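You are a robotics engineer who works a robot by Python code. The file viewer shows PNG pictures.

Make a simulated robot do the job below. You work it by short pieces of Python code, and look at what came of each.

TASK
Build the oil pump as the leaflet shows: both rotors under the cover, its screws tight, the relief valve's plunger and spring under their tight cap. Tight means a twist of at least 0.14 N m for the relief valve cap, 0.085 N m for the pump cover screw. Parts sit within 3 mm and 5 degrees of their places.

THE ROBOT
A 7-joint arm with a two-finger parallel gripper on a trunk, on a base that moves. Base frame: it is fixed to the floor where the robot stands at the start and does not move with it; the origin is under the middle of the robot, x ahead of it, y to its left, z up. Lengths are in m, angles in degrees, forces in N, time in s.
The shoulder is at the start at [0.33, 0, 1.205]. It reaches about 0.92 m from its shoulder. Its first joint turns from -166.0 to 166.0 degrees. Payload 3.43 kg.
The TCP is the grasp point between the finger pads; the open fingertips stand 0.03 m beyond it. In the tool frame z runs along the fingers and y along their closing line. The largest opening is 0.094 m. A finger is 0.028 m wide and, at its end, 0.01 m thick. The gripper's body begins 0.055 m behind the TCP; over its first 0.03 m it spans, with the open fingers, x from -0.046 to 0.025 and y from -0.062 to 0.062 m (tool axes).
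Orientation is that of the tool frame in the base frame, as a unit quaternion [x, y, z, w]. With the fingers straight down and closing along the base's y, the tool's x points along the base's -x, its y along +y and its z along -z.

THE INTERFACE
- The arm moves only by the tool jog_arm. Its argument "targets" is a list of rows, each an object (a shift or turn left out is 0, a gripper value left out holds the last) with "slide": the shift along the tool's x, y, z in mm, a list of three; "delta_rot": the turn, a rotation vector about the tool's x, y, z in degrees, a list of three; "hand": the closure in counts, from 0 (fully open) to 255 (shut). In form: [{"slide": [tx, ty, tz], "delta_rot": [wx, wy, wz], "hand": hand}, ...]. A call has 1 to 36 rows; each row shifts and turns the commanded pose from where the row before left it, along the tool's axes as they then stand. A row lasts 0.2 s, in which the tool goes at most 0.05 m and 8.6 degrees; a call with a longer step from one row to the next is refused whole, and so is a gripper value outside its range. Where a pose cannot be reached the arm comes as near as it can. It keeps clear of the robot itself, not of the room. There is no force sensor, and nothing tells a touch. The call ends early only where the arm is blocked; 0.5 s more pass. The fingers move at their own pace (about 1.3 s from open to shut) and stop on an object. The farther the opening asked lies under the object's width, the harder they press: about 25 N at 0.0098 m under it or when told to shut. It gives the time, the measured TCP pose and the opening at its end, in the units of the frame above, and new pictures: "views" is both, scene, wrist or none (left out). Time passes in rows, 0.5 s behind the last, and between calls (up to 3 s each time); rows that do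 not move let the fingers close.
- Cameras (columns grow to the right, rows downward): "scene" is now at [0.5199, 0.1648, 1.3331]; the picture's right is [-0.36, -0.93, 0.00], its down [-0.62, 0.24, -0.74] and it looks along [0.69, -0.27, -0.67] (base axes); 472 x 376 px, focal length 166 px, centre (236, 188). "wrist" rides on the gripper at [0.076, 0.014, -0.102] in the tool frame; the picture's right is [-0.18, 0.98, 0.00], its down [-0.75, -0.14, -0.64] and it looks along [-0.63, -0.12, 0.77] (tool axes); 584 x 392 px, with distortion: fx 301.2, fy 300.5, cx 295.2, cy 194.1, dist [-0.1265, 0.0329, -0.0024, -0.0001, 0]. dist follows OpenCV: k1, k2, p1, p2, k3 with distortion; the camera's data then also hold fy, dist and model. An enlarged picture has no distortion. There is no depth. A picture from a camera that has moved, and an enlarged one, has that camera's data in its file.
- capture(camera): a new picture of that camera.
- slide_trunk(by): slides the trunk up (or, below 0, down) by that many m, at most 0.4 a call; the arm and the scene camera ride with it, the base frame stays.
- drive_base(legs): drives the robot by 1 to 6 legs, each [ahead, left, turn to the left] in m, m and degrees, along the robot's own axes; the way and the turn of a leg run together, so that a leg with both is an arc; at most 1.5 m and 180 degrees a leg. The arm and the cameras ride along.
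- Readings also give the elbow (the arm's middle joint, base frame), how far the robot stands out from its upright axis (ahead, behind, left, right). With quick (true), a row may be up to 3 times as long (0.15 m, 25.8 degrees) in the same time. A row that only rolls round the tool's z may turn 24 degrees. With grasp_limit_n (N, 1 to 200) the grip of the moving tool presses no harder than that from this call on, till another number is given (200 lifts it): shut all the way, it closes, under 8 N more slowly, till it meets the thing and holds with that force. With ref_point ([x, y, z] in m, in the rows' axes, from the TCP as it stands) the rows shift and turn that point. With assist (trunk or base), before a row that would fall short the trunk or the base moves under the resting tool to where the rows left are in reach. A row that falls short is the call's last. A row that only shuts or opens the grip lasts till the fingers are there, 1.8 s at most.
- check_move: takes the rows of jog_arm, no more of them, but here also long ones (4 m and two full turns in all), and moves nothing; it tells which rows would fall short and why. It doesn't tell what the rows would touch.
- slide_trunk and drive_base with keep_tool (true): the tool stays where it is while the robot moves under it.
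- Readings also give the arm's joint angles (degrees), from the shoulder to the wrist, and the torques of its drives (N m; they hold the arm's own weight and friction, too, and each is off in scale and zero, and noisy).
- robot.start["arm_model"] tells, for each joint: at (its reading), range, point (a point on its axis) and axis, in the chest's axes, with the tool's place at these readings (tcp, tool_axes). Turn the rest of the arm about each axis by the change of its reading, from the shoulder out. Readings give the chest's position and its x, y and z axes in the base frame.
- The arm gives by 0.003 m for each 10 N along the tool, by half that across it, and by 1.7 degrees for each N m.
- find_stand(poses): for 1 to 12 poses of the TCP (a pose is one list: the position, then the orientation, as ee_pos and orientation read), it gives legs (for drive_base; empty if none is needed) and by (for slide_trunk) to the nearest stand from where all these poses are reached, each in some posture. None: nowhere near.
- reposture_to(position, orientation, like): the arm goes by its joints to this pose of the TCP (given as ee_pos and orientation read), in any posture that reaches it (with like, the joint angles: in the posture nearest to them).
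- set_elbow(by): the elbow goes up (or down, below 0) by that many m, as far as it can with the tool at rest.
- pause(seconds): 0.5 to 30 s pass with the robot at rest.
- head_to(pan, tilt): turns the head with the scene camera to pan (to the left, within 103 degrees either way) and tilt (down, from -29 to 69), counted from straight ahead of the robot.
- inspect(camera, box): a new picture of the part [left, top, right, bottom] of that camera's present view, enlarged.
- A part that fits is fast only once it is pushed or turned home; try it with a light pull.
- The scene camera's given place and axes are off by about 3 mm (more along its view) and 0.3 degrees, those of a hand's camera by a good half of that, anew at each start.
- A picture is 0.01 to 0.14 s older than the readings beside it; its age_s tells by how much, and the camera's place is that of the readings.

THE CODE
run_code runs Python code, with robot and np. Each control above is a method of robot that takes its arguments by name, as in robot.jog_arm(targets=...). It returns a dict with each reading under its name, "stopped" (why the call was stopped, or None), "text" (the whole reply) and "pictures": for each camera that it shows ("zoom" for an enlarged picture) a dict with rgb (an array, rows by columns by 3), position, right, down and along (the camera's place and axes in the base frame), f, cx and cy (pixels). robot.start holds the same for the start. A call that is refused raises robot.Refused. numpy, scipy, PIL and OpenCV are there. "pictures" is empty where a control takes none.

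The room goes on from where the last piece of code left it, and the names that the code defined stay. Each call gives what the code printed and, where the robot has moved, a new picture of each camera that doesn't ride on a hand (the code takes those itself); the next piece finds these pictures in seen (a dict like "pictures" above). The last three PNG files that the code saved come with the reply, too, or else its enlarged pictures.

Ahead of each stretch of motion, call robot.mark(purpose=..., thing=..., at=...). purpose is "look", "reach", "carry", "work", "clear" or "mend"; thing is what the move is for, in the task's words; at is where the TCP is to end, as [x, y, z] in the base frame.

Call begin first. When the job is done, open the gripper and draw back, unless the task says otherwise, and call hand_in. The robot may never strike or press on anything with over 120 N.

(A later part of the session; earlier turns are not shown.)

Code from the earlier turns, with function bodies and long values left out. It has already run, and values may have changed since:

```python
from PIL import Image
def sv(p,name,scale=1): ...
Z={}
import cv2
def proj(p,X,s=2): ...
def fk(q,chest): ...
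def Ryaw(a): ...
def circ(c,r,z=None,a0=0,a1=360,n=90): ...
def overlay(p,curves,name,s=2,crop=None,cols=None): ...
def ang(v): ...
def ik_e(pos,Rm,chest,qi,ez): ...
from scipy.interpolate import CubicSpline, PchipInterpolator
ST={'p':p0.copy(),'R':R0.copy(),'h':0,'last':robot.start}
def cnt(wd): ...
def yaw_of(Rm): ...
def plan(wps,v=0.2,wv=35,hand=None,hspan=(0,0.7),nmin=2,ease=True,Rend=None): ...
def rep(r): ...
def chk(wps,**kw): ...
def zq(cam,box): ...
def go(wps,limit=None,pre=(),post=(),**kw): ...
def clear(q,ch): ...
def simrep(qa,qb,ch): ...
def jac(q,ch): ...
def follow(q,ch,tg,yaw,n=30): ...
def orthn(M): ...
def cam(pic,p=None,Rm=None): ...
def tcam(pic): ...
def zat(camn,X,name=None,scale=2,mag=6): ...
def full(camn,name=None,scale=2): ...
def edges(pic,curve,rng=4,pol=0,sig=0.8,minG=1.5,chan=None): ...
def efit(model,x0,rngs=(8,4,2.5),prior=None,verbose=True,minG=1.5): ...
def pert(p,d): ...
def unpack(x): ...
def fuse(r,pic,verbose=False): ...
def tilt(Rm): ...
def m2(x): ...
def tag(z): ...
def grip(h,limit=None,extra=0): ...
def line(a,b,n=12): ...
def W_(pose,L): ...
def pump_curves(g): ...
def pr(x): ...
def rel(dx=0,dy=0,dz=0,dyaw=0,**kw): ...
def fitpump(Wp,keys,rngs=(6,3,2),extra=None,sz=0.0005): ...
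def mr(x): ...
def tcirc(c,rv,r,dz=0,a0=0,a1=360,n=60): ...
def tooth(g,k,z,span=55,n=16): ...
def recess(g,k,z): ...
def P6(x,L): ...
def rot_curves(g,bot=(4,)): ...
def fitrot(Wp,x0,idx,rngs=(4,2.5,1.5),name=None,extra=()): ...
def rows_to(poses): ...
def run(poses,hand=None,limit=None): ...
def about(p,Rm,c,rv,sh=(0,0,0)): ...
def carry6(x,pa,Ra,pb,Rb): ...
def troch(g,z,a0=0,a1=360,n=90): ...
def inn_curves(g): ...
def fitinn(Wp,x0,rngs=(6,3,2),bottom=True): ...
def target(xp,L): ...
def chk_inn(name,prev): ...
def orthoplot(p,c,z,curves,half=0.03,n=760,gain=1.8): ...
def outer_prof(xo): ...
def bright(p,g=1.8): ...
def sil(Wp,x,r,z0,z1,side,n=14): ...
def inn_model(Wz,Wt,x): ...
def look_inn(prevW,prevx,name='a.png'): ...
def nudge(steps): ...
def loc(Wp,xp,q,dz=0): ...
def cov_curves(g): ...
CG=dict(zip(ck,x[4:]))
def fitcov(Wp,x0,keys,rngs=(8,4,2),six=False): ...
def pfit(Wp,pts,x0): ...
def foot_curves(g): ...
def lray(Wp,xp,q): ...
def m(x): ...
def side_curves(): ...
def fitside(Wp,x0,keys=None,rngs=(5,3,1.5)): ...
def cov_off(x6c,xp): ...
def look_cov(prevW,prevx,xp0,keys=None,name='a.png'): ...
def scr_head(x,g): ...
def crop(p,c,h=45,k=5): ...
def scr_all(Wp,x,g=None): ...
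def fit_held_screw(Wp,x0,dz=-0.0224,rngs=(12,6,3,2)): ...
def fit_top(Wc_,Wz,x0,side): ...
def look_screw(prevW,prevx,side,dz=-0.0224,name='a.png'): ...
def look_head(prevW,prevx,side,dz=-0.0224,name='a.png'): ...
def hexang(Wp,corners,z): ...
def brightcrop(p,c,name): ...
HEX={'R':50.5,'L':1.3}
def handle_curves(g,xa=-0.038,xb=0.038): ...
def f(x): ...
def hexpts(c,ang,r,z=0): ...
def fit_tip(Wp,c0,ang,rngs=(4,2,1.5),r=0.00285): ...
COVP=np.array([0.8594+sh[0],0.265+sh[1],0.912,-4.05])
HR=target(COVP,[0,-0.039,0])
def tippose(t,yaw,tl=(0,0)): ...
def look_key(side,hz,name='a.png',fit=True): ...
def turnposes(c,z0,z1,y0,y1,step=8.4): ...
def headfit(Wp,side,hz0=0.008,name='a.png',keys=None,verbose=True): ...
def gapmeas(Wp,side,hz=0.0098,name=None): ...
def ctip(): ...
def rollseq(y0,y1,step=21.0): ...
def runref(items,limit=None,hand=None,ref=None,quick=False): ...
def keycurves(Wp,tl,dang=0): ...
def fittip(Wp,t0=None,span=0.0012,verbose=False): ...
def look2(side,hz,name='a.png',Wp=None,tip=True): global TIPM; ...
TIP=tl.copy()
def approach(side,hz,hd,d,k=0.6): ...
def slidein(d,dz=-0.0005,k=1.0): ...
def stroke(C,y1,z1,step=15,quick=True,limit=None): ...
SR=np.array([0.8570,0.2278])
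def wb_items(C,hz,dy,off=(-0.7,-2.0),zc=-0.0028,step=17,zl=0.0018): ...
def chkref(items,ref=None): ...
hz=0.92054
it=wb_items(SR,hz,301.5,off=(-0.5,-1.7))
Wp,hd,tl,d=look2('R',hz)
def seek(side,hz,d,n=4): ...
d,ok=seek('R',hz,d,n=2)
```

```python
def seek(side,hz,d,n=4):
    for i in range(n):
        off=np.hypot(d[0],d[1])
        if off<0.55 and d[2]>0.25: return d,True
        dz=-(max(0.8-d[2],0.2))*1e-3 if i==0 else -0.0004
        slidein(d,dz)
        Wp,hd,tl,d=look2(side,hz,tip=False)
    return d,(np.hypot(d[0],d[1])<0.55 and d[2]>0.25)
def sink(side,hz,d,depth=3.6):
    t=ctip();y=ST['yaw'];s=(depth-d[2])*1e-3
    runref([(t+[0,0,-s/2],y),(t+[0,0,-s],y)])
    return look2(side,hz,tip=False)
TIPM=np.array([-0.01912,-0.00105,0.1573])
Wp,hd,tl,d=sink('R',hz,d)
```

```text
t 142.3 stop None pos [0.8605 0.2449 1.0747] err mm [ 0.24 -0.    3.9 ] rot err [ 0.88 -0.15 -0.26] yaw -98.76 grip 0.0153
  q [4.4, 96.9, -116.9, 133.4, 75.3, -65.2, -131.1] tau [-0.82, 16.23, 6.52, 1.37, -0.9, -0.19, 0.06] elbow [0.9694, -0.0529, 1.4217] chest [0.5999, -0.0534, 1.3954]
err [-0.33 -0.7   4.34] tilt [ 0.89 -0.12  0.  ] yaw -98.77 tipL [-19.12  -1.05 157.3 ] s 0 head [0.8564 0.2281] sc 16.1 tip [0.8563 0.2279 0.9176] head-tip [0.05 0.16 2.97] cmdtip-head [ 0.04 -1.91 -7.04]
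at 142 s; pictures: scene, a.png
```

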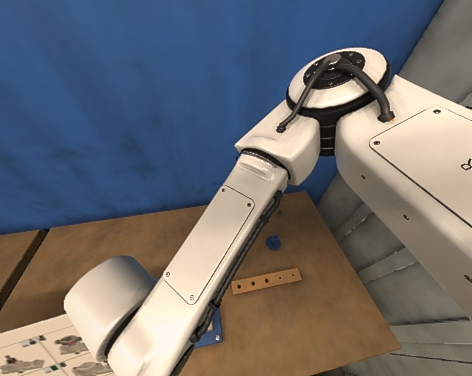

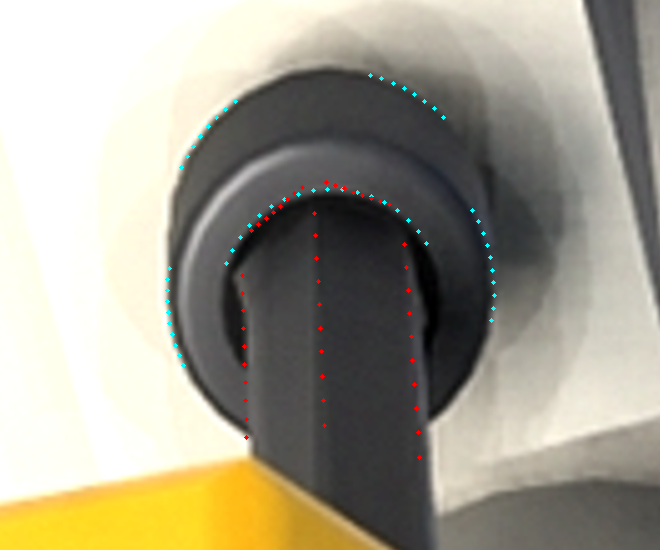

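```python
TIP=TIPM.copy()
SR=np.array([0.8567,0.2280]);print(ctip())
robot.mark(purpose='work',thing='right pump cover screw: turn clockwise with the hex key',at=[float(a) for a in tippose([*SR,0.914],-46)[0]])
r=stroke(SR,-46,0.9133)
Wp=cam(zat('wrist',[HR[0],HR[1],0.92],mag=6));H,hh=gapmeas(Wp,'R',hz=0.0087,name='b.png');_=look2('R',0.912+hh,Wp=Wp,tip=False)
```

```text
[0.8564 0.2261 0.9135]
t 147.4 stop None pos [0.8449 0.2422 1.0731] err mm [ 0.73 -0.28  2.5 ] rot err [-0.27  0.24 -0.05] yaw -46.05 grip 0.0153
  q [11.3, 63.6, -98.1, 134.1, 65.8, -102.7, 167.6] tau [-0.89, 15.09, 8.37, 3.66, -1.43, 0.67, 0.0] elbow [0.9333, -0.0836, 1.2229] chest [0.5997, -0.0536, 1.3914]
  res [(11, 0.07), (7, 0.64), (11, 0.05)]
hole [0.8565 0.2294 0.912 ] head top above cover mm 3.32 side off 0.1 score 24.7 tip [0.8564 0.2273 0.9161] yaw -46.07 pose err [ 0.32 -0.07  2.82]
err [ 0.32 -0.07  2.82] tilt [-0.22  0.22 -0.  ] yaw -46.07 tipL [-19.12  -1.05 157.3 ] s 0 head [0.8578 0.2291] sc 36.4 tip [0.8564 0.2273 0.9161] head-tip [ 1.39  1.79 -0.81] cmdtip-head [-1.09 -1.09 -2.02]
at 147 s; pictures: scene, b.png, a.png
```

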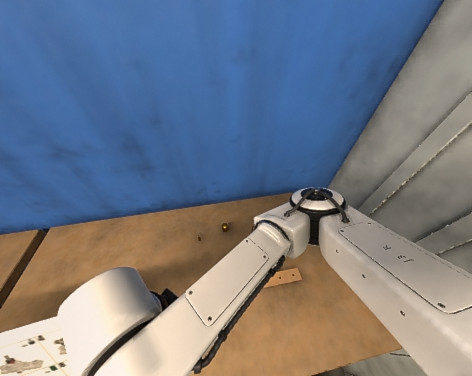

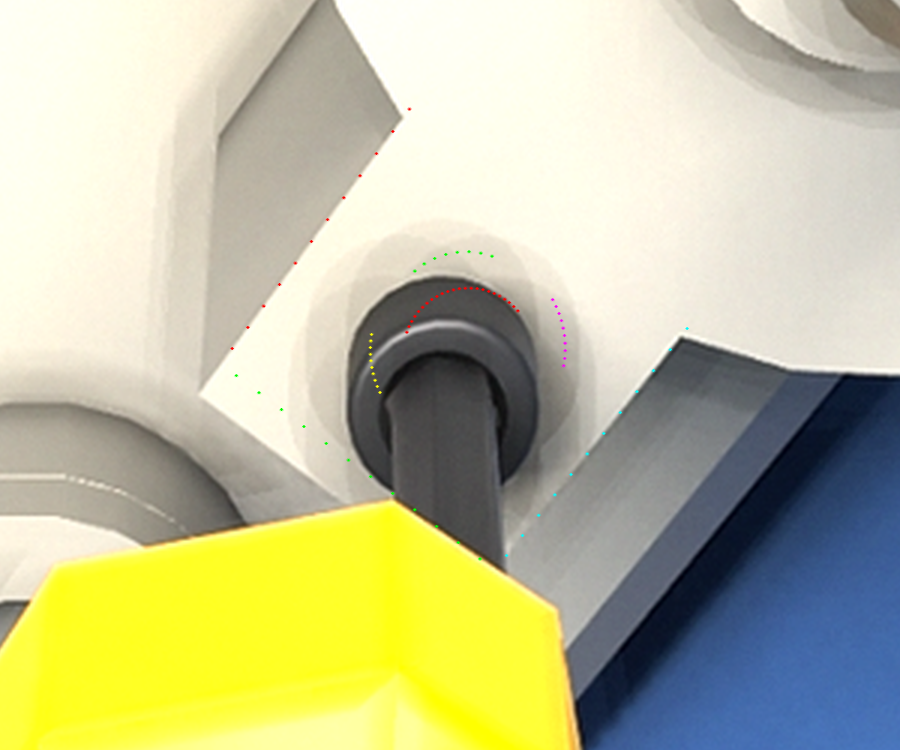

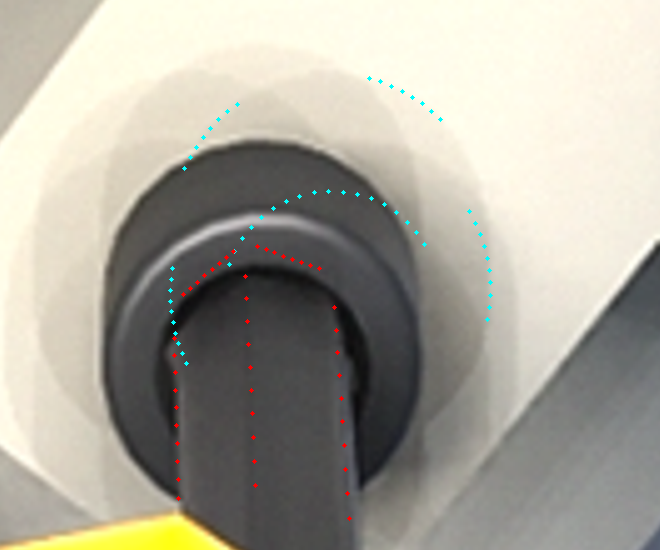

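```python
def gap2(Wp,side,hexp,name='b.png'):
    _,hd,_,d=look2(side,0.912+hexp,Wp=Wp,tip=False,name='a.png')
    cc=cov_curves(CG);y=yaw_of(Wp['Rc']);B=bright(Wp,1.8);sg=1 if side=='L' else -1
    keys=(['eLn','eLe','eLf'] if side=='L' else ['eRn','eRe','eRf'])
    H0=target(COVP,[0,sg*0.039,0]);x0=[COVP[0]+hd[0]-H0[0],COVP[1]+hd[1]-H0[1],COVP[3]]
    rgb=Wp['rgb'].astype(int);yel=(rgb[...,0]-rgb[...,2]>70)&(rgb[...,1]-rgb[...,2]>45);yel=cv2.dilate(yel.astype('u1'),np.ones((15,15),'u1'))>0
    cs=[]
    for k in keys:
        L=line(cc[k][0],cc[k][-1],24);uv=proj(Wp,W_([x0[0],x0[1],COVP[2],x0[2]],L),1);hu=proj(Wp,hd,1)[0]
        ok=np.array([0<=u<584 and 0<=v<392 and not yel[int(v),int(u)] and np.hypot(u-hu[0],v-hu[1])>42 and not(abs(u-hu[0])<28 and v>hu[1]) for u,v in uv])
        if ok.sum()>=3: cs.append(L[ok])
    x=efit(lambda x:[(Wp,W_([x[0],x[1],COVP[2],x[2]],c)) for c in cs],x0,rngs=(4,2),verbose=True,prior=lambda x:[(x[2]-COVP[3])*3],minG=0.6)
    P=[x[0],x[1],COVP[2],x[2]];H=target(P,[0,sg*0.039,0])
    def cur(h):
        c=[H[0]+h[1]*-np.sin(np.radians(y)),H[1]+h[1]*np.cos(np.radians(y))]
        return [circ([*c,H[2]+h[0]-0.0005],0.00497,a0=y+70,a1=y+110,n=10),circ([*c,H[2]+h[0]-0.0005],0.00497,a0=y+250,a1=y+285,n=10),circ([*c,H[2]+h[0]],0.0033,a0=y+120,a1=y+240,n=24)]
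    h=efit(lambda h:[(B,c) for c in cur(h)],[hexp,0],rngs=(3,2),minG=0.5,verbose=False)
    print('hole',H,'head top above cover mm',round(h[0]*1000,2),'side off',round(h[1]*1000,2))
    overlay(B,[W_(P,c) for c in cs]+cur(h),name,s=2,crop=(300,100,900,600))
    return H,h[0]
H,hh=gap2(Wp,'R',0.0077)
_=gap2(Z['scrR_m40'],'R',0.0094,name='c.png')
```

```text
err [ 0.32 -0.07  2.82] tilt [-0.22  0.22 -0.  ] yaw -46.07 tipL [-19.12  -1.05 157.3 ] s 0 head [0.8563 0.2275] sc 14.7 tip [0.8564 0.2273 0.9161] head-tip [-0.09  0.18  3.57] cmdtip-head [ 0.39  0.52 -6.4 ]
  res [(24, 0.07), (11, 0.01), (18, 0.1)]
hole [0.8563 0.2274 0.912 ] head top above cover mm 7.67 side off 0.02
err [-1.15 -1.29  4.39] tilt [-0.02 -0.02 -0.  ] yaw -39.86 tipL [-19.12  -1.05 157.3 ] s 0 head [0.8571 0.228 ] sc 18.2 tip [0.8571 0.2281 0.9177] head-tip [ 0.02 -0.11  3.7 ] cmdtip-head [-0.4   0.03 -8.1 ]
  res [(24, 0.05), (13, 0.0), (13, 0.1)]
hole [0.8571 0.2279 0.912 ] head top above cover mm 9.36 side off 0.01
at 147 s; pictures: b.png, a.png, c.png
```

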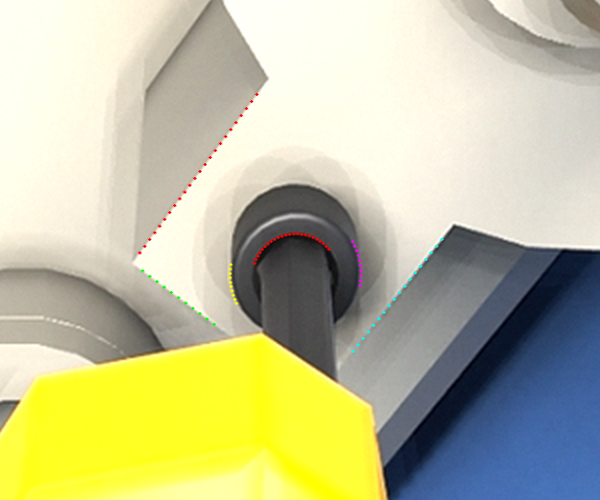

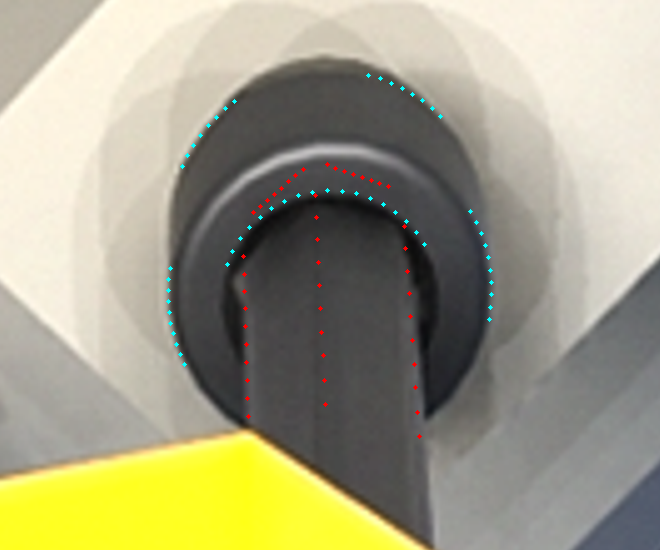

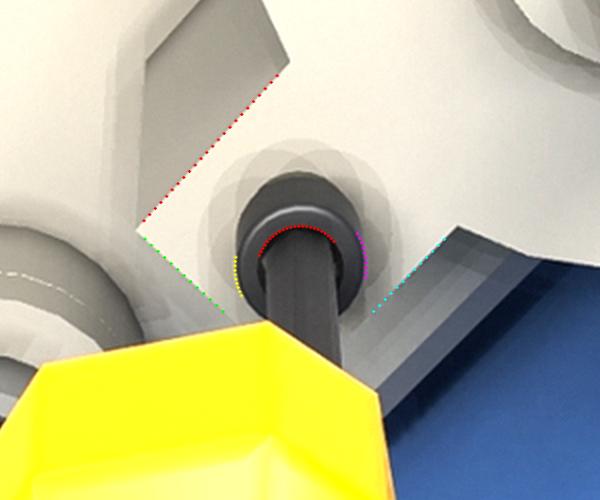

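```python
for ye in (-54,-62,-70): print(ye,chkref([(None,y) for y in np.linspace(-46,ye,4)[1:]])[:110])
hz=0.91967
it=wb_items(SR,hz,301.5,off=(-0.2,-1.0),zc=-0.0030,zl=0.0008)
robot.mark(purpose='work',thing='right pump cover screw: wind the hex key back and into the socket',at=[float(a) for a in tippose(it[-1][0],it[-1][1])[0]])
r=runref(it,quick=True)
Wp,hd,tl,d=look2('R',hz)
```

```text
-54 every row is in reach
-62 would fall short: row 3 (row 3: joint 6, 7 at its end (1 is at the shoulder); short by 0.001 m and 4.0 degrees
-70 would fall short: row 2, 3 (row 2: joint 6, 7 at its end (1 is at the shoulder); short by 0.001 m and 4.0 degr
t 152.5 stop None pos [0.8622 0.2454 1.0775] err mm [-0.1   0.15  3.53] rot err [ 0.32 -0.04  0.12] yaw -104.38 grip 0.0153
  q [4.0, 98.1, -116.1, 133.1, 77.4, -65.2, -126.0] tau [-0.11, 16.59, 8.15, 1.64, -1.36, 0.31, 0.07] elbow [0.9709, -0.0483, 1.4279] chest [0.6022, -0.0541, 1.3904]
err [-0.07  0.    4.24] tilt [ 0.32 -0.02  0.  ] yaw -104.42 tipL [-19.15  -0.96 157.3 ] s 21.8 head [0.8575 0.2283] sc 16.2 tip [0.8566 0.2278 0.9208] head-tip [ 0.91  0.48 -1.14] cmdtip-head [-0.92 -1.35 -3.  ]
at 153 s; pictures: scene, a.png
```

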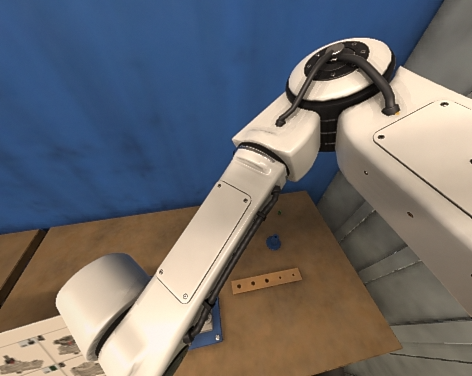

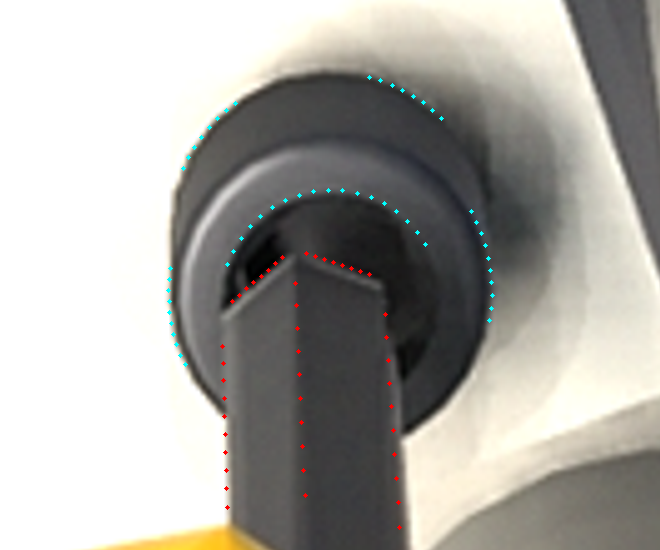

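```python
TIPM=tl.copy();TIP=tl.copy()
d,ok=seek('R',hz,d,n=3);print(ok)
if ok:
    Wp,hd,tl,d=sink('R',hz,d,depth=3.9)
```

```text
t 153.2 stop None pos [0.8633 0.2457 1.0765] err mm [ 0.09 -0.03  4.47] rot err [0.34 0.12 0.12] yaw -104.38 grip 0.0153
  q [4.1, 98.0, -116.3, 132.8, 77.3, -65.1, -126.4] tau [-0.04, 17.08, 7.6, 1.19, -1.21, 0.22, 0.0] elbow [0.9739, -0.0502, 1.4265] chest [0.6022, -0.0541, 1.3904]
err [ 0.82 -0.84  4.71] tilt [0.36 0.06 0.  ] yaw -104.41 tipL [-19.15  -0.96 157.3 ] s 0 head [0.8574 0.2283] sc 16.4 tip [0.8582 0.2276 0.9193] head-tip [-0.73  0.73  0.34] cmdtip-head [ 0.05 -0.87 -4.94]
t 153.9 stop None pos [0.8624 0.2448 1.0746] err mm [-0.08 -1.66  2.97] rot err [ 0.34  0.12 -0.04] yaw -104.54 grip 0.0153
  q [4.0, 97.7, -116.4, 132.8, 77.1, -65.1, -126.2] tau [-0.18, 18.24, 8.0, 0.91, -1.31, 0.2, 0.04] elbow [0.9719, -0.0481, 1.4254] chest [0.6022, -0.0541, 1.3904]
err [ 0.35 -1.91  3.57] tilt [0.34 0.12 0.  ] yaw -104.51 tipL [-19.15  -0.96 157.3 ] s 0 head [0.8568 0.2274] sc 16.3 tip [0.8568 0.2272 0.9178] head-tip [0.04 0.17 1.87] cmdtip-head [-0.04  0.8  -5.34]
True
t 154.7 stop None pos [0.8624 0.2465 1.0748] err mm [-0.08  0.04  5.2 ] rot err [-0.09 -0.07 -0.04] yaw -104.54 grip 0.0153
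  q [3.5, 97.7, -116.5, 132.4, 77.2, -65.4, -126.1] tau [-0.27, 16.91, 8.08, 1.1, -1.61, 0.19, 0.1] elbow [0.9727, -0.0471, 1.4228] chest [0.6021, -0.0542, 1.3904]
err [ 0.54 -0.04  4.76] tilt [-0.04 -0.13  0.  ] yaw -104.51 tipL [-19.15  -0.96 157.3 ] s 0 head [0.8576 0.228 ] sc 16.4 tip [0.8576 0.228  0.9171] head-tip [-0.03 -0.01  2.61] cmdtip-head [-0.86  0.16 -7.37]
at 155 s; pictures: scene, a.png
```

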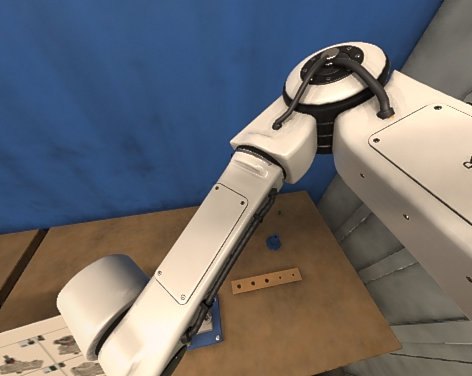

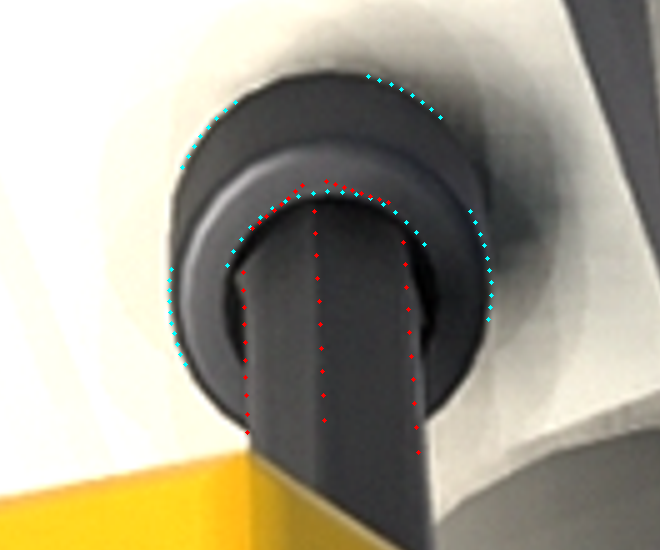

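```python
SR=np.array([0.8568,0.2280])
robot.mark(purpose='work',thing='right pump cover screw: turn clockwise with the hex key',at=[float(a) for a in tippose([*SR,0.915],-46)[0]])
r=stroke(SR,-46,0.9112)
Wp=cam(zat('wrist',[HR[0],HR[1],0.92],mag=6));H,hh=gap2(Wp,'R',0.00684)
```

```text
t 159.7 stop None pos [0.843  0.2441 1.074 ] err mm [-1.19  1.66  5.5 ] rot err [-0.39 -0.33 -0.41] yaw -46.41 grip 0.0153
  q [10.7, 64.9, -99.1, 134.4, 65.6, -101.7, 169.2] tau [-1.59, 14.12, 8.91, 4.8, -1.59, 1.03, 0.01] elbow [0.9341, -0.0808, 1.2285] chest [0.601, -0.0538, 1.3921]
err [-0.81  1.36  5.28] tilt [-0.31 -0.38  0.  ] yaw -46.4 tipL [-19.15  -0.96 157.3 ] s 0 head [0.8574 0.2274] sc 14.0 tip [0.8569 0.2284 0.9166] head-tip [ 0.43 -1.03  2.19] cmdtip-head [-0.56  0.6  -7.64]
  res [(24, 0.11), (9, 0.01), (18, 0.19)]
hole [0.8574 0.2273 0.912 ] head top above cover mm 6.78 side off 0.04
at 160 s; pictures: scene, a.png, b.png
```

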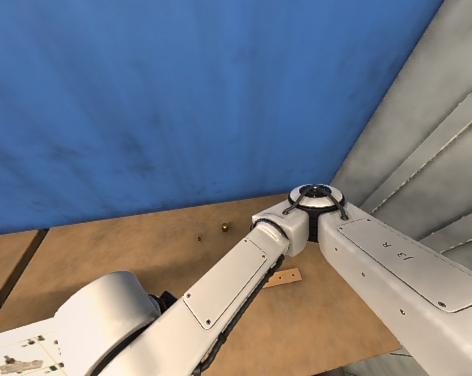

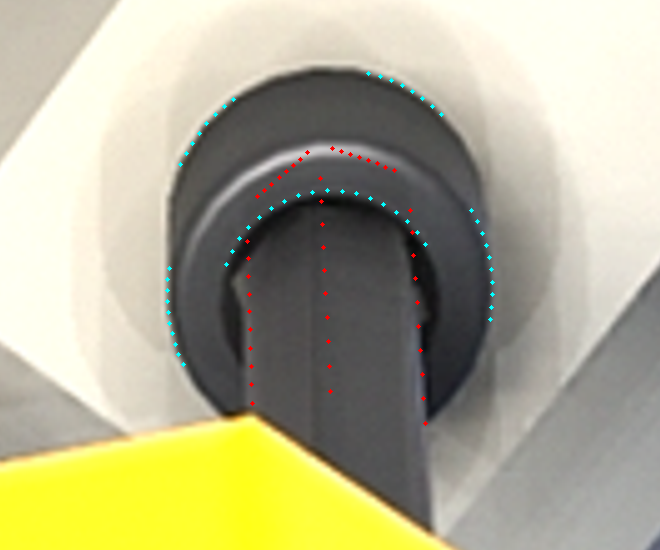

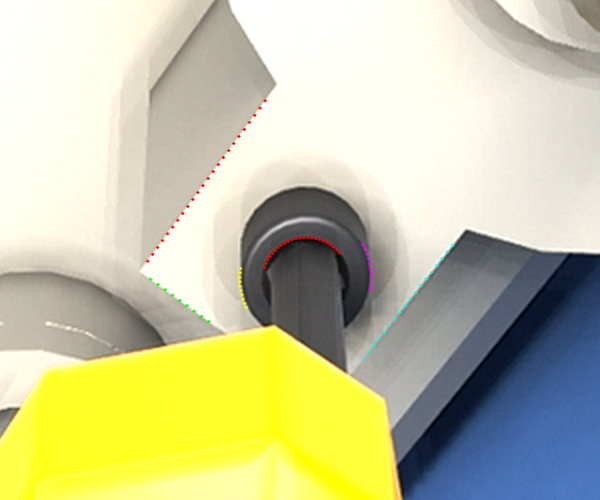

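```python
hz=0.9188
it=wb_items(SR,hz,301.5,off=(0.2,-0.4),zc=-0.0052,zl=-0.0015)
robot.mark(purpose='work',thing='right pump cover screw: wind the hex key back and into the socket',at=[float(a) for a in tippose(np.array(it[-1][0])+[0,0,0.005],it[-1][1])[0]])
r=runref(it,quick=True)
Wp,hd,tl,d=look2('R',hz)
```

```text
t 165.0 stop None pos [0.8618 0.2456 1.0771] err mm [-0.92 -0.3   6.2 ] rot err [ 0.48 -0.06 -0.29] yaw -104.79 grip 0.0153
  q [3.4, 98.6, -117.5, 132.9, 76.6, -63.9, -125.1] tau [-0.19, 17.51, 7.98, 1.15, -1.18, 0.21, 0.02] elbow [0.9708, -0.0472, 1.4319] chest [0.6017, -0.0535, 1.3938]
err [-0.42 -0.21  6.15] tilt [ 0.48 -0.15 -0.  ] yaw -104.81 tipL [-20.11  -0.99 157.3 ] s 20.5 head [0.8571 0.2283] sc 13.7 tip [0.8566 0.2278 0.9196] head-tip [ 0.43  0.45 -0.78] cmdtip-head [-0.32 -1.59 -5.2 ]
at 165 s; pictures: scene, a.png
```

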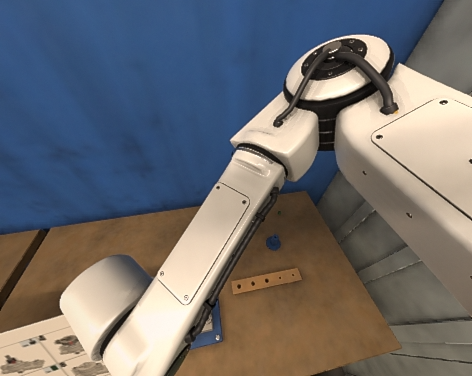

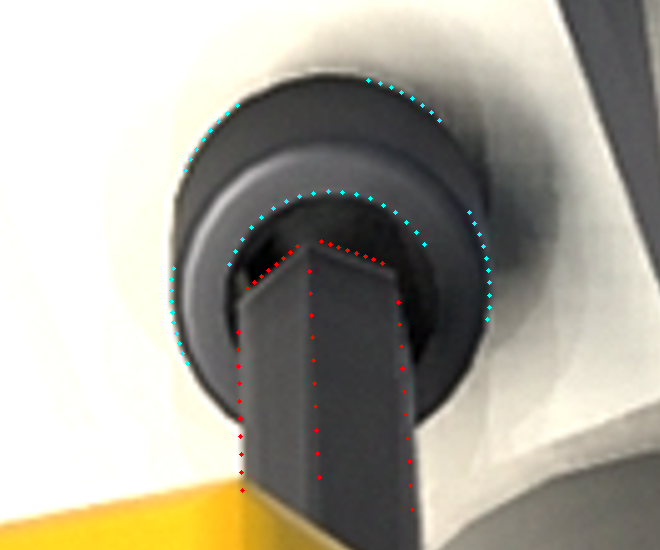

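```python
TIPM=tl.copy();TIP=tl.copy()
d,ok=seek('R',hz,d,n=3);print(ok)
if ok:
    Wp,hd,tl,d=sink('R',hz,d,depth=4.8)
```

```text
t 165.7 stop None pos [0.8625 0.247  1.0754] err mm [-0.65  0.66  6.08] rot err [ 0.55 -0.15 -0.36] yaw -104.86 grip 0.0153
  q [3.3, 98.4, -117.5, 132.6, 76.5, -63.9, -125.2] tau [-1.1, 17.12, 7.95, 1.03, -1.25, 0.34, 0.03] elbow [0.9702, -0.0444, 1.4316] chest [0.6017, -0.0535, 1.394]
err [0.04 0.28 6.24] tilt [ 0.55 -0.18 -0.  ] yaw -104.87 tipL [-20.11  -0.99 157.3 ] s 0 head [0.8576 0.2284] sc 24.9 tip [0.8576 0.2289 0.9181] head-tip [-0.02 -0.5   0.73] cmdtip-head [-0.39 -1.32 -6.78]
True
t 166.3 stop None pos [0.8628 0.2475 1.0725] err mm [-0.35  1.16  7.25] rot err [ 0.32 -0.04 -0.45] yaw -104.95 grip 0.0153
  q [3.1, 98.1, -117.9, 132.3, 76.3, -64.0, -125.2] tau [-1.42, 15.77, 6.95, 0.59, -1.2, 0.34, 0.07] elbow [0.9689, -0.0435, 1.4301] chest [0.6016, -0.0536, 1.3941]
err [-0.32  0.54  7.54] tilt [ 0.3  -0.15 -0.  ] yaw -104.87 tipL [-20.11  -0.99 157.3 ] s 0 head [0.8572 0.2286] sc 16.5 tip [0.8571 0.2285 0.9154] head-tip [0.07 0.02 3.42] cmdtip-head [ -0.03  -1.43 -10.85]
at 166 s; pictures: scene, a.png
```

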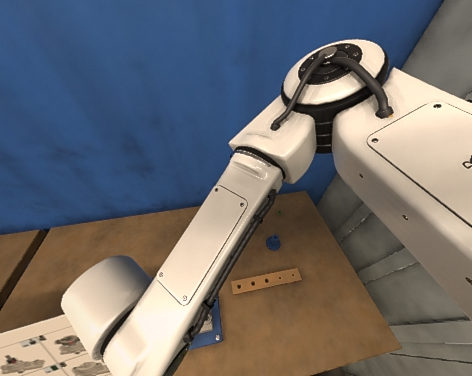

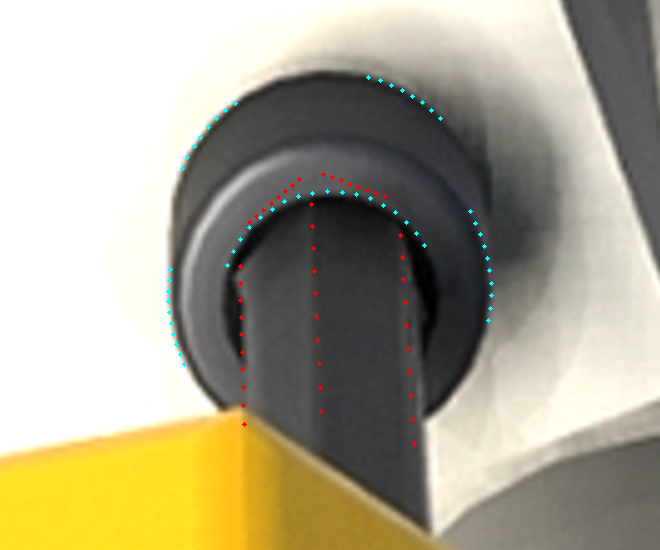

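```python
t=ctip();print(t)
SR=np.array([0.8571,0.2275])
robot.mark(purpose='work',thing='right pump cover screw: tighten with the hex key',at=[float(a) for a in tippose([*SR,0.9145],20)[0]])
r=stroke(SR,20,t[2]-0.0007)
Wp=cam(zat('wrist',[HR[0],HR[1],0.92],mag=6));H,hh=gap2(Wp,'R',0.0062);Z['scrR_20']=Wp
Z['f20']=full('wrist','c.png',2)
```

```text
[0.8572 0.2271 0.908 ]
t 170.4 stop None pos [0.8368 0.2211 1.0706] err mm [-1.06 -0.45  6.05] rot err [-0.03 -0.47 -0.3 ] yaw 19.7 grip 0.0153
  q [13.5, 71.5, -104.7, 138.5, 66.5, -94.8, 106.1] tau [-0.84, 14.81, 7.63, 3.83, -1.39, 0.92, 0.06] elbow [0.9513, -0.099, 1.2632] chest [0.6, -0.0539, 1.392]
err [-1.62 -0.46  7.42] tilt [ 0.01 -0.52 -0.  ] yaw 19.81 tipL [-20.11  -0.99 157.3 ] s 0 head [0.857  0.2267] sc 16.6 tip [0.8569 0.227  0.9148] head-tip [ 0.04 -0.28  3.35] cmdtip-head [  0.13   0.78 -10.95]
  res [(24, 0.01), (24, 0.0)]
hole [0.857  0.2267 0.912 ] head top above cover mm 6.2 side off 0.07
at 170 s; pictures: scene, a.png, b.png, c.png
```

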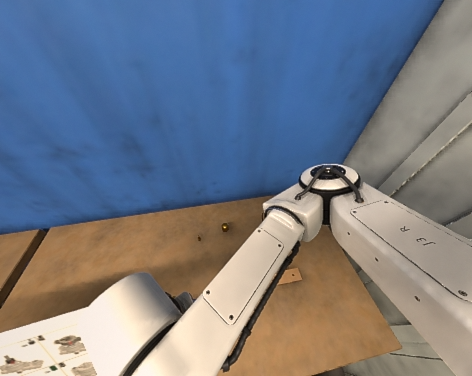

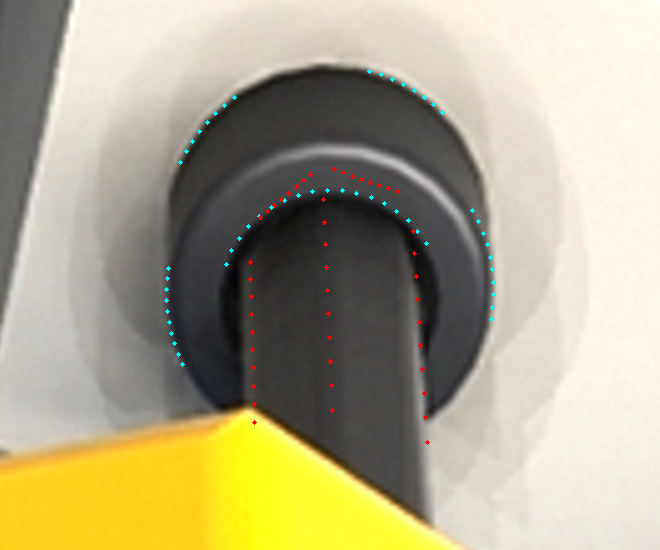

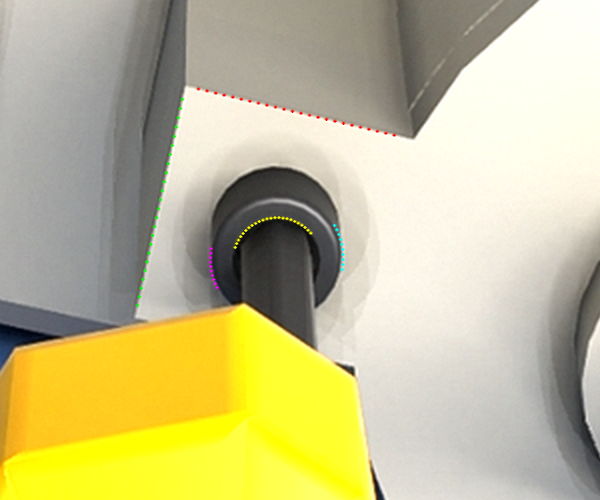

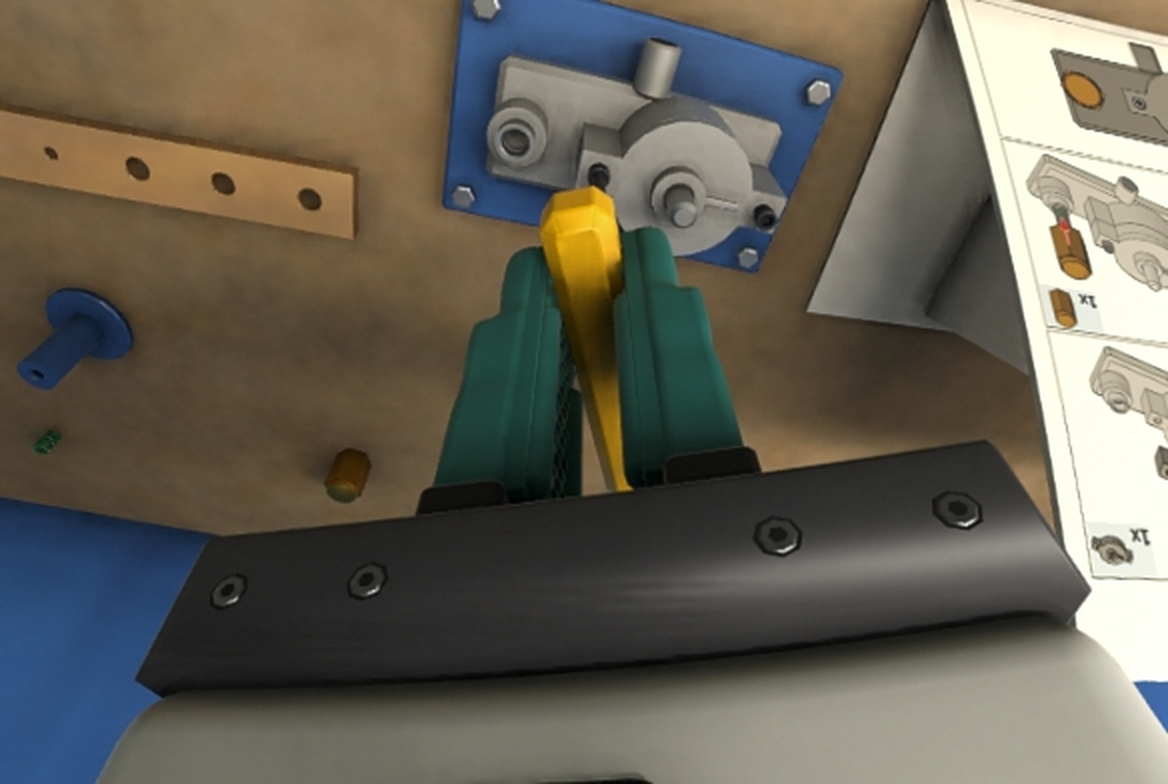

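```python
c=robot.capture(camera='wrist');print([k for k in c.keys()])
HBOX=[245,80,342,145]
def handlepic():
    return zq('wrist',HBOX)['rgb']
def yelc(rgb):
    rgb=rgb.astype(int);m=(rgb[...,0]-rgb[...,2]>45)&(rgb[...,1]-rgb[...,2]>30)&(rgb[...,2]<0.45*rgb[...,0])
    n,lab,st,_=cv2.connectedComponentsWithStats(m.astype('u1'));k=1+st[1:,4].argmax();m=lab==k
    top=np.where(m.any(1))[0][0];row=top+110;xs=np.where(m[row])[0]
    return top,xs[0],xs[-1]
hp0=handlepic();print(yelc(hp0));Image.fromarray(hp0).save('c.png')
def tstep(da,dz=0.0):
    t=ctip();y=ST['yaw'];n=int(np.ceil(abs(da)/6.5))
    r=runref([(t+[0,0,dz*(k+1)/n],y-da*(k+1)/n) for k in range(n)])
    W=full('wrist');lag=(yaw_of(W['Rc'])-ST['yaw']+180)%360-180
    hp=handlepic()
    print('   >> yaw cmd',round(ST['yaw'],1),'lag',round(lag,2),'tau7',r['joint torques'][6],'grip',r['grip_width'],'handle',yelc(hp))
    return r['joint torques'][6],lag,r['grip_width'],hp
for i in range(4):
    t7,lag,g,hp=tstep(12,-0.00003)
    if abs(t7-0.06)>0.13 or g>0.0156 or lag>0.35: break
Image.fromarray(hp).save('b.png')
```

```text
['stopped', 'text', 'taken', 'pictures']
(np.int64(80), np.int64(157), np.int64(378))
t 171.1 stop None pos [0.8351 0.2269 1.0705] err mm [-1.95  1.22  5.98] rot err [-0.2  -0.47  0.02] yaw 8.03 grip 0.0153
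  q [12.7, 70.0, -103.6, 137.7, 66.4, -96.5, 117.6] tau [-0.52, 14.15, 7.91, 3.97, -1.49, 0.73, 0.11] elbow [0.9429, -0.0968, 1.2569] chest [0.6, -0.054, 1.3922]
   >> yaw cmd 8.0 lag 0.01 tau7 0.11 grip 0.0153 handle (np.int64(80), np.int64(156), np.int64(377))
t 171.8 stop None pos [0.8366 0.2293 1.0723] err mm [-0.5  -0.59  7.81] rot err [ 0.45 -0.36 -0.36] yaw -4.36 grip 0.0153
  q [12.9, 67.5, -102.4, 137.4, 65.3, -98.5, 128.9] tau [-2.14, 13.21, 7.23, 3.48, -1.08, 0.7, 0.02] elbow [0.9413, -0.0982, 1.2432] chest [0.5999, -0.0542, 1.3923]
   >> yaw cmd -4.0 lag -0.35 tau7 0.02 grip 0.0153 handle (np.int64(80), np.int64(156), np.int64(377))
t 172.7 stop None pos [0.8369 0.2346 1.0713] err mm [-1.14  0.61  6.84] rot err [-0.06 -0.45 -0.33] yaw -16.33 grip 0.0153
  q [12.0, 66.0, -101.1, 136.4, 65.2, -100.2, 140.3] tau [-0.85, 13.67, 6.41, 3.63, -1.4, 0.88, -0.04] elbow [0.9362, -0.0913, 1.2353] chest [0.5999, -0.0542, 1.3922]
   >> yaw cmd -16.0 lag -0.3 tau7 -0.04 grip 0.0153 handle (np.int64(80), np.int64(155), np.int64(377))
t 173.6 stop None pos [0.8403 0.2376 1.0717] err mm [ 0.5  -0.21  7.27] rot err [0.   0.   0.23] yaw -27.77 grip 0.0153
  q [12.0, 63.8, -99.5, 135.5, 64.8, -102.1, 150.3] tau [-0.99, 13.92, 7.07, 4.41, -1.45, 0.73, 0.08] elbow [0.931, -0.0874, 1.221] chest [0.6, -0.0542, 1.3922]
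   >> yaw cmd -28.0 lag 0.18 tau7 0.08 grip 0.0153 handle (np.int64(80), np.int64(155), np.int64(377))
at 174 s; pictures: scene, c.png, b.png
```

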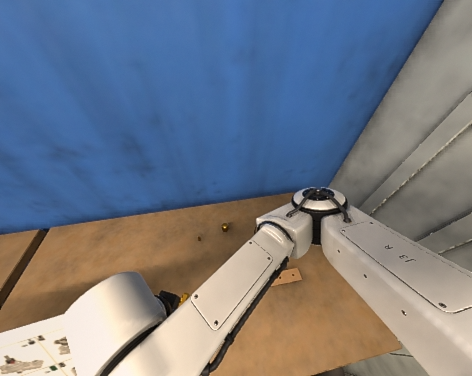

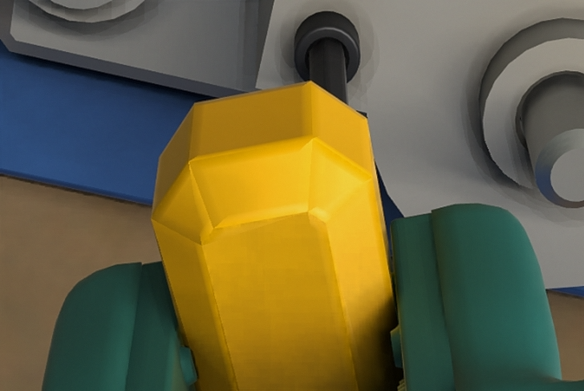

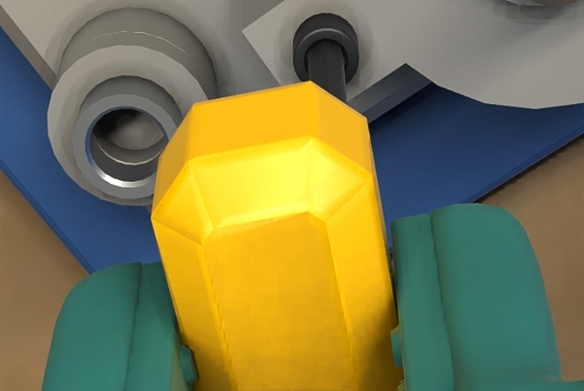

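```python
for i in range(2):
    t7,lag,g,hp=tstep(12,-0.00003)
    if abs(t7-0.05)>0.14 or g>0.0156 or lag>0.45 or abs(yelc(hp)[1]-155)>4: break
Wp=cam(zat('wrist',[HR[0],HR[1],0.92],mag=6));H,hh=gap2(Wp,'R',0.006)
Image.fromarray(hp).save('c.png')
```

```text
t 174.3 stop None pos [0.8416 0.2404 1.0713] err mm [-0.73 -0.78  6.9 ] rot err [ 0.07 -0.15  0.59] yaw -39.41 grip 0.0153
  q [11.5, 62.4, -98.3, 134.8, 64.3, -103.7, 161.2] tau [-1.12, 12.99, 6.75, 3.92, -1.37, 0.94, 0.31] elbow [0.9284, -0.086, 1.2165] chest [0.5999, -0.0543, 1.3915]
   >> yaw cmd -40.0 lag 0.52 tau7 0.31 grip 0.0153 handle (np.int64(80), np.int64(153), np.int64(376))
err [-0.72 -0.25  7.4 ] tilt [ 0.04 -0.2   0.  ] yaw -39.48 tipL [-20.11  -0.99 157.3 ] s 0 head [0.8569 0.2271] sc 14.5 tip [0.8571 0.2275 0.9145] head-tip [-0.19 -0.36  3.45] cmdtip-head [  0.24   0.37 -10.9 ]
  res [(24, 0.0), (9, 0.0), (16, 0.01)]
hole [0.8569 0.2271 0.912 ] head top above cover mm 6.05 side off 0.02
at 174 s; pictures: scene, a.png, b.png, c.png
```

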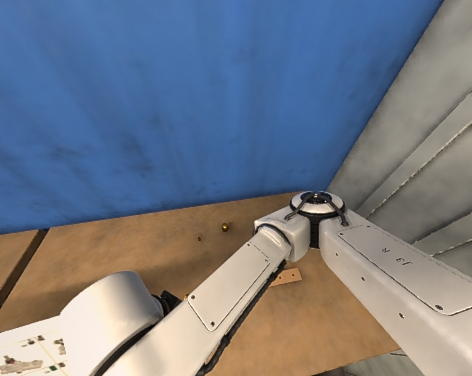

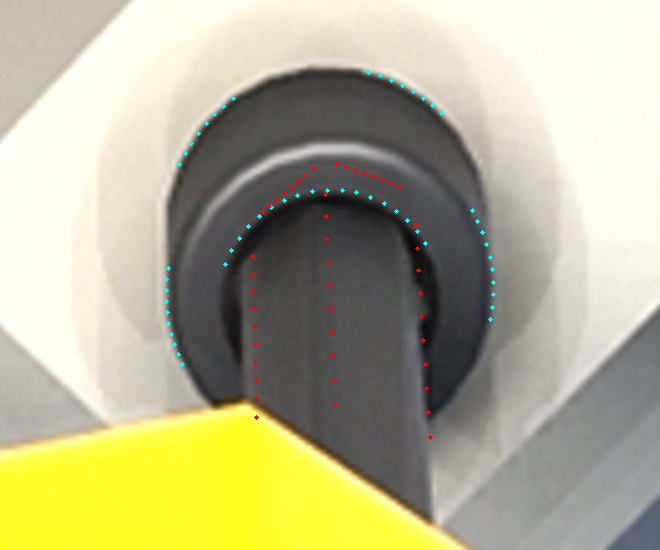

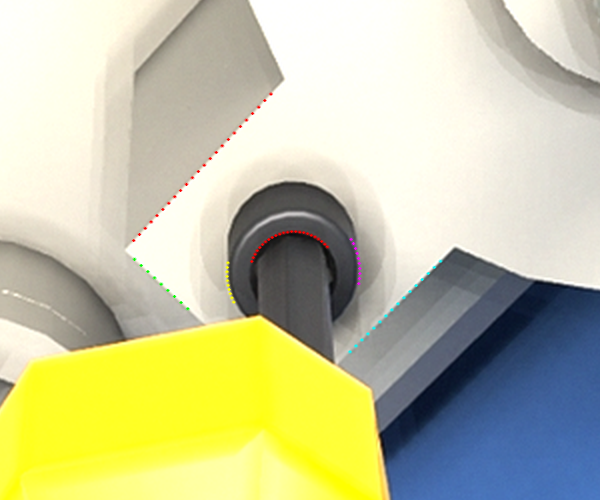

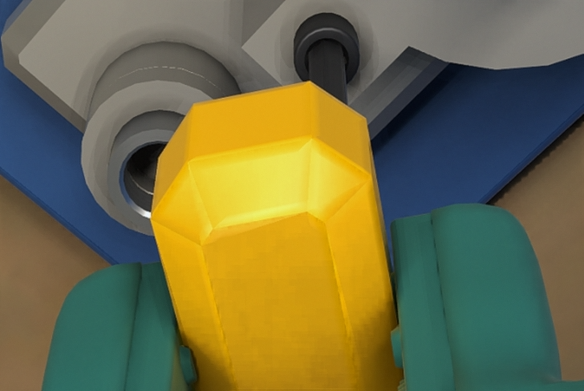

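```python
t7,lag,g,hp=tstep(1.2)
```

```text
t 174.8 stop None pos [0.8417 0.2406 1.0713] err mm [-0.92 -0.89  6.9 ] rot err [ 0.17 -0.19  0.49] yaw -40.71 grip 0.0153
  q [11.6, 62.2, -98.2, 134.8, 64.1, -103.9, 162.3] tau [-1.73, 12.94, 7.21, 3.15, -1.26, 0.83, 0.31] elbow [0.9286, -0.088, 1.2137] chest [0.6, -0.0541, 1.3915]
   >> yaw cmd -41.2 lag 0.46 tau7 0.31 grip 0.0153 handle (np.int64(80), np.int64(153), np.int64(376))
at 175 s; pictures: scene, 518_zoom.png
```

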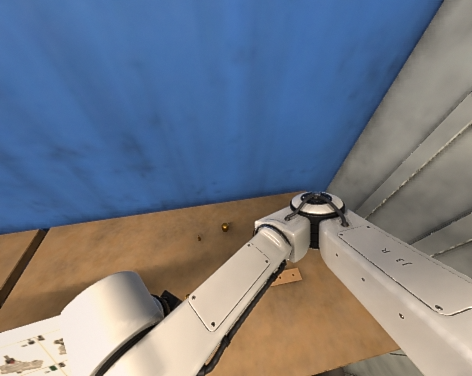

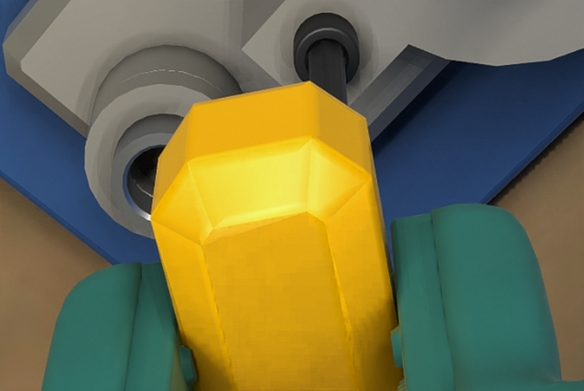

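```python
ST['p']=ST['p']+np.array([0,0,0.0062])
print(ctip())
SL=np.array([0.8626,0.3056])
def hop(yend,zend=0.9238):
    t=ctip();y0=ST['yaw']
    it=[(t+[0,0,0.002],y0+1.0),([t[0],t[1],0.9235],y0+1.0)]
    ys=rollseq(y0+1,yend,17);n=len(ys)
    K=np.array([[0,t[0],t[1],0.9235],[0.2,t[0]+0.0005,t[1]+0.006,0.945],[0.5,0.860,0.266,0.953],[0.8,SL[0],SL[1]-0.006,0.945],[1,SL[0],SL[1],0.929]])
    f=PchipInterpolator(K[:,0],K[:,1:])
    it+=[(f((k+1)/n),y) for k,y in enumerate(ys)]
    it+=[([SL[0],SL[1],zend+0.0015],yend),([SL[0],SL[1],zend],yend)]
    return it
for ye in (241.3,301.3):
    it=hop(ye);print(ye,len(it),chkref(it))
f=Z['f20'];overlay(cam(f),[line([0.755,0.38,0.85],[0.905,0.38,1.11],30)],'c.png',s=2)
print(HEX)
```

```text
[0.8571 0.2275 0.9133]
241.3 23 every row is in reach
301.3 27 every row is in reach
{'R': 50.5, 'L': 1.3}
at 175 s; pictures: scene, c.png
```

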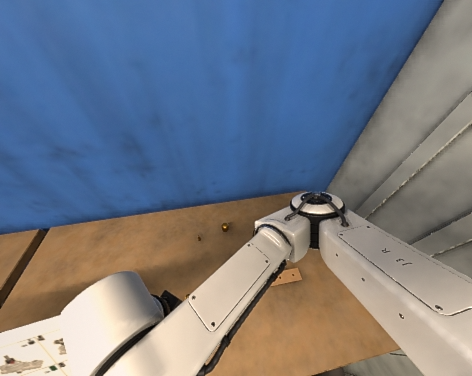

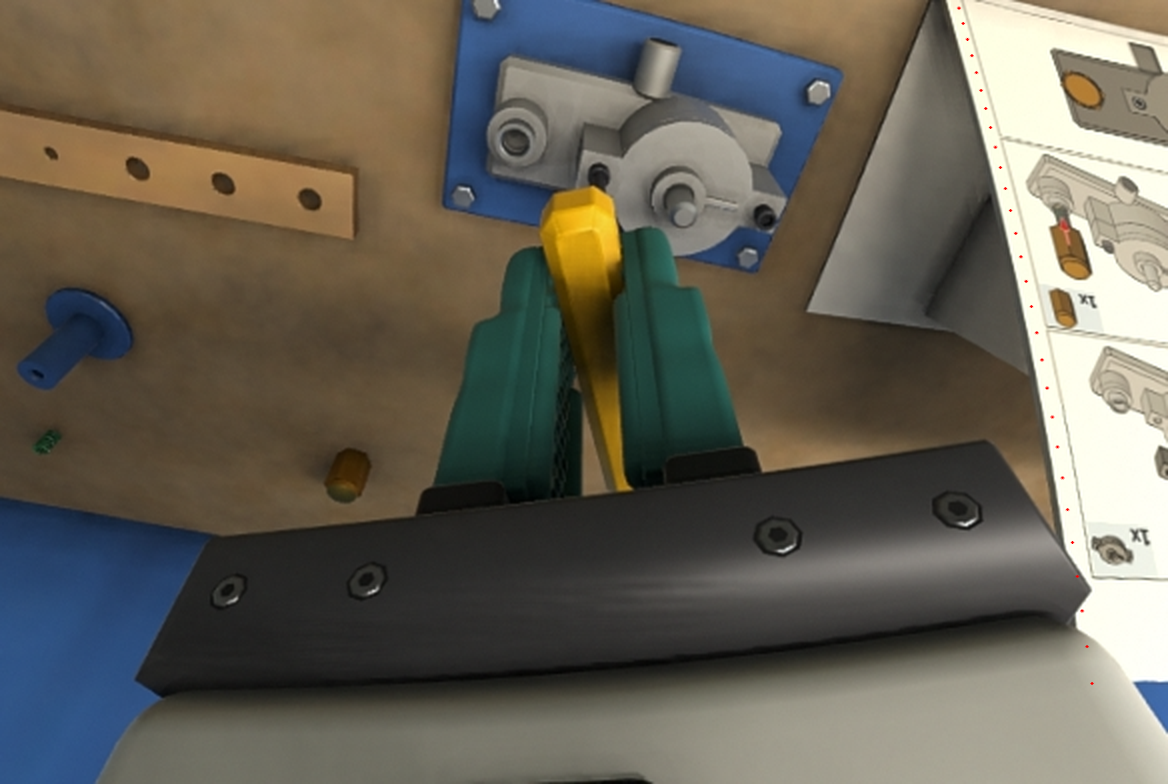

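```python
it=hop(301.3,0.9235)
robot.mark(purpose='carry',thing='hex key to the left pump cover screw',at=[float(a) for a in tippose(it[-1][0],it[-1][1])[0]])
r=runref(it,quick=True)
hz=0.9221
Wp,hd,tl,d=look2('L',hz);sv(Wp,'b.png',2)
```

```text
t 180.6 stop None pos [0.8545 0.3247 1.0818] err mm [1.51 1.4  1.  ] rot err [ 0.37  0.19 -0.12] yaw -58.82 grip 0.0153
  q [-5.8, 91.4, -110.6, 121.7, 79.7, -71.5, -172.6] tau [-0.3, 17.8, 8.88, 1.28, -1.37, 0.33, 0.1] elbow [0.9673, 0.0194, 1.3982] chest [0.6009, -0.0527, 1.4004]
err [1.1  1.12 1.67] tilt [ 0.45  0.   -0.  ] yaw -58.91 tipL [-20.23  -0.88 157.3 ] s 20.2 head [0.8629 0.306 ] sc 25.8 tip [0.8638 0.3079 0.925 ] head-tip [-0.83 -1.84 -2.94] cmdtip-head [-0.19 -0.48  1.4 ]
at 181 s; pictures: scene, a.png, b.png
```

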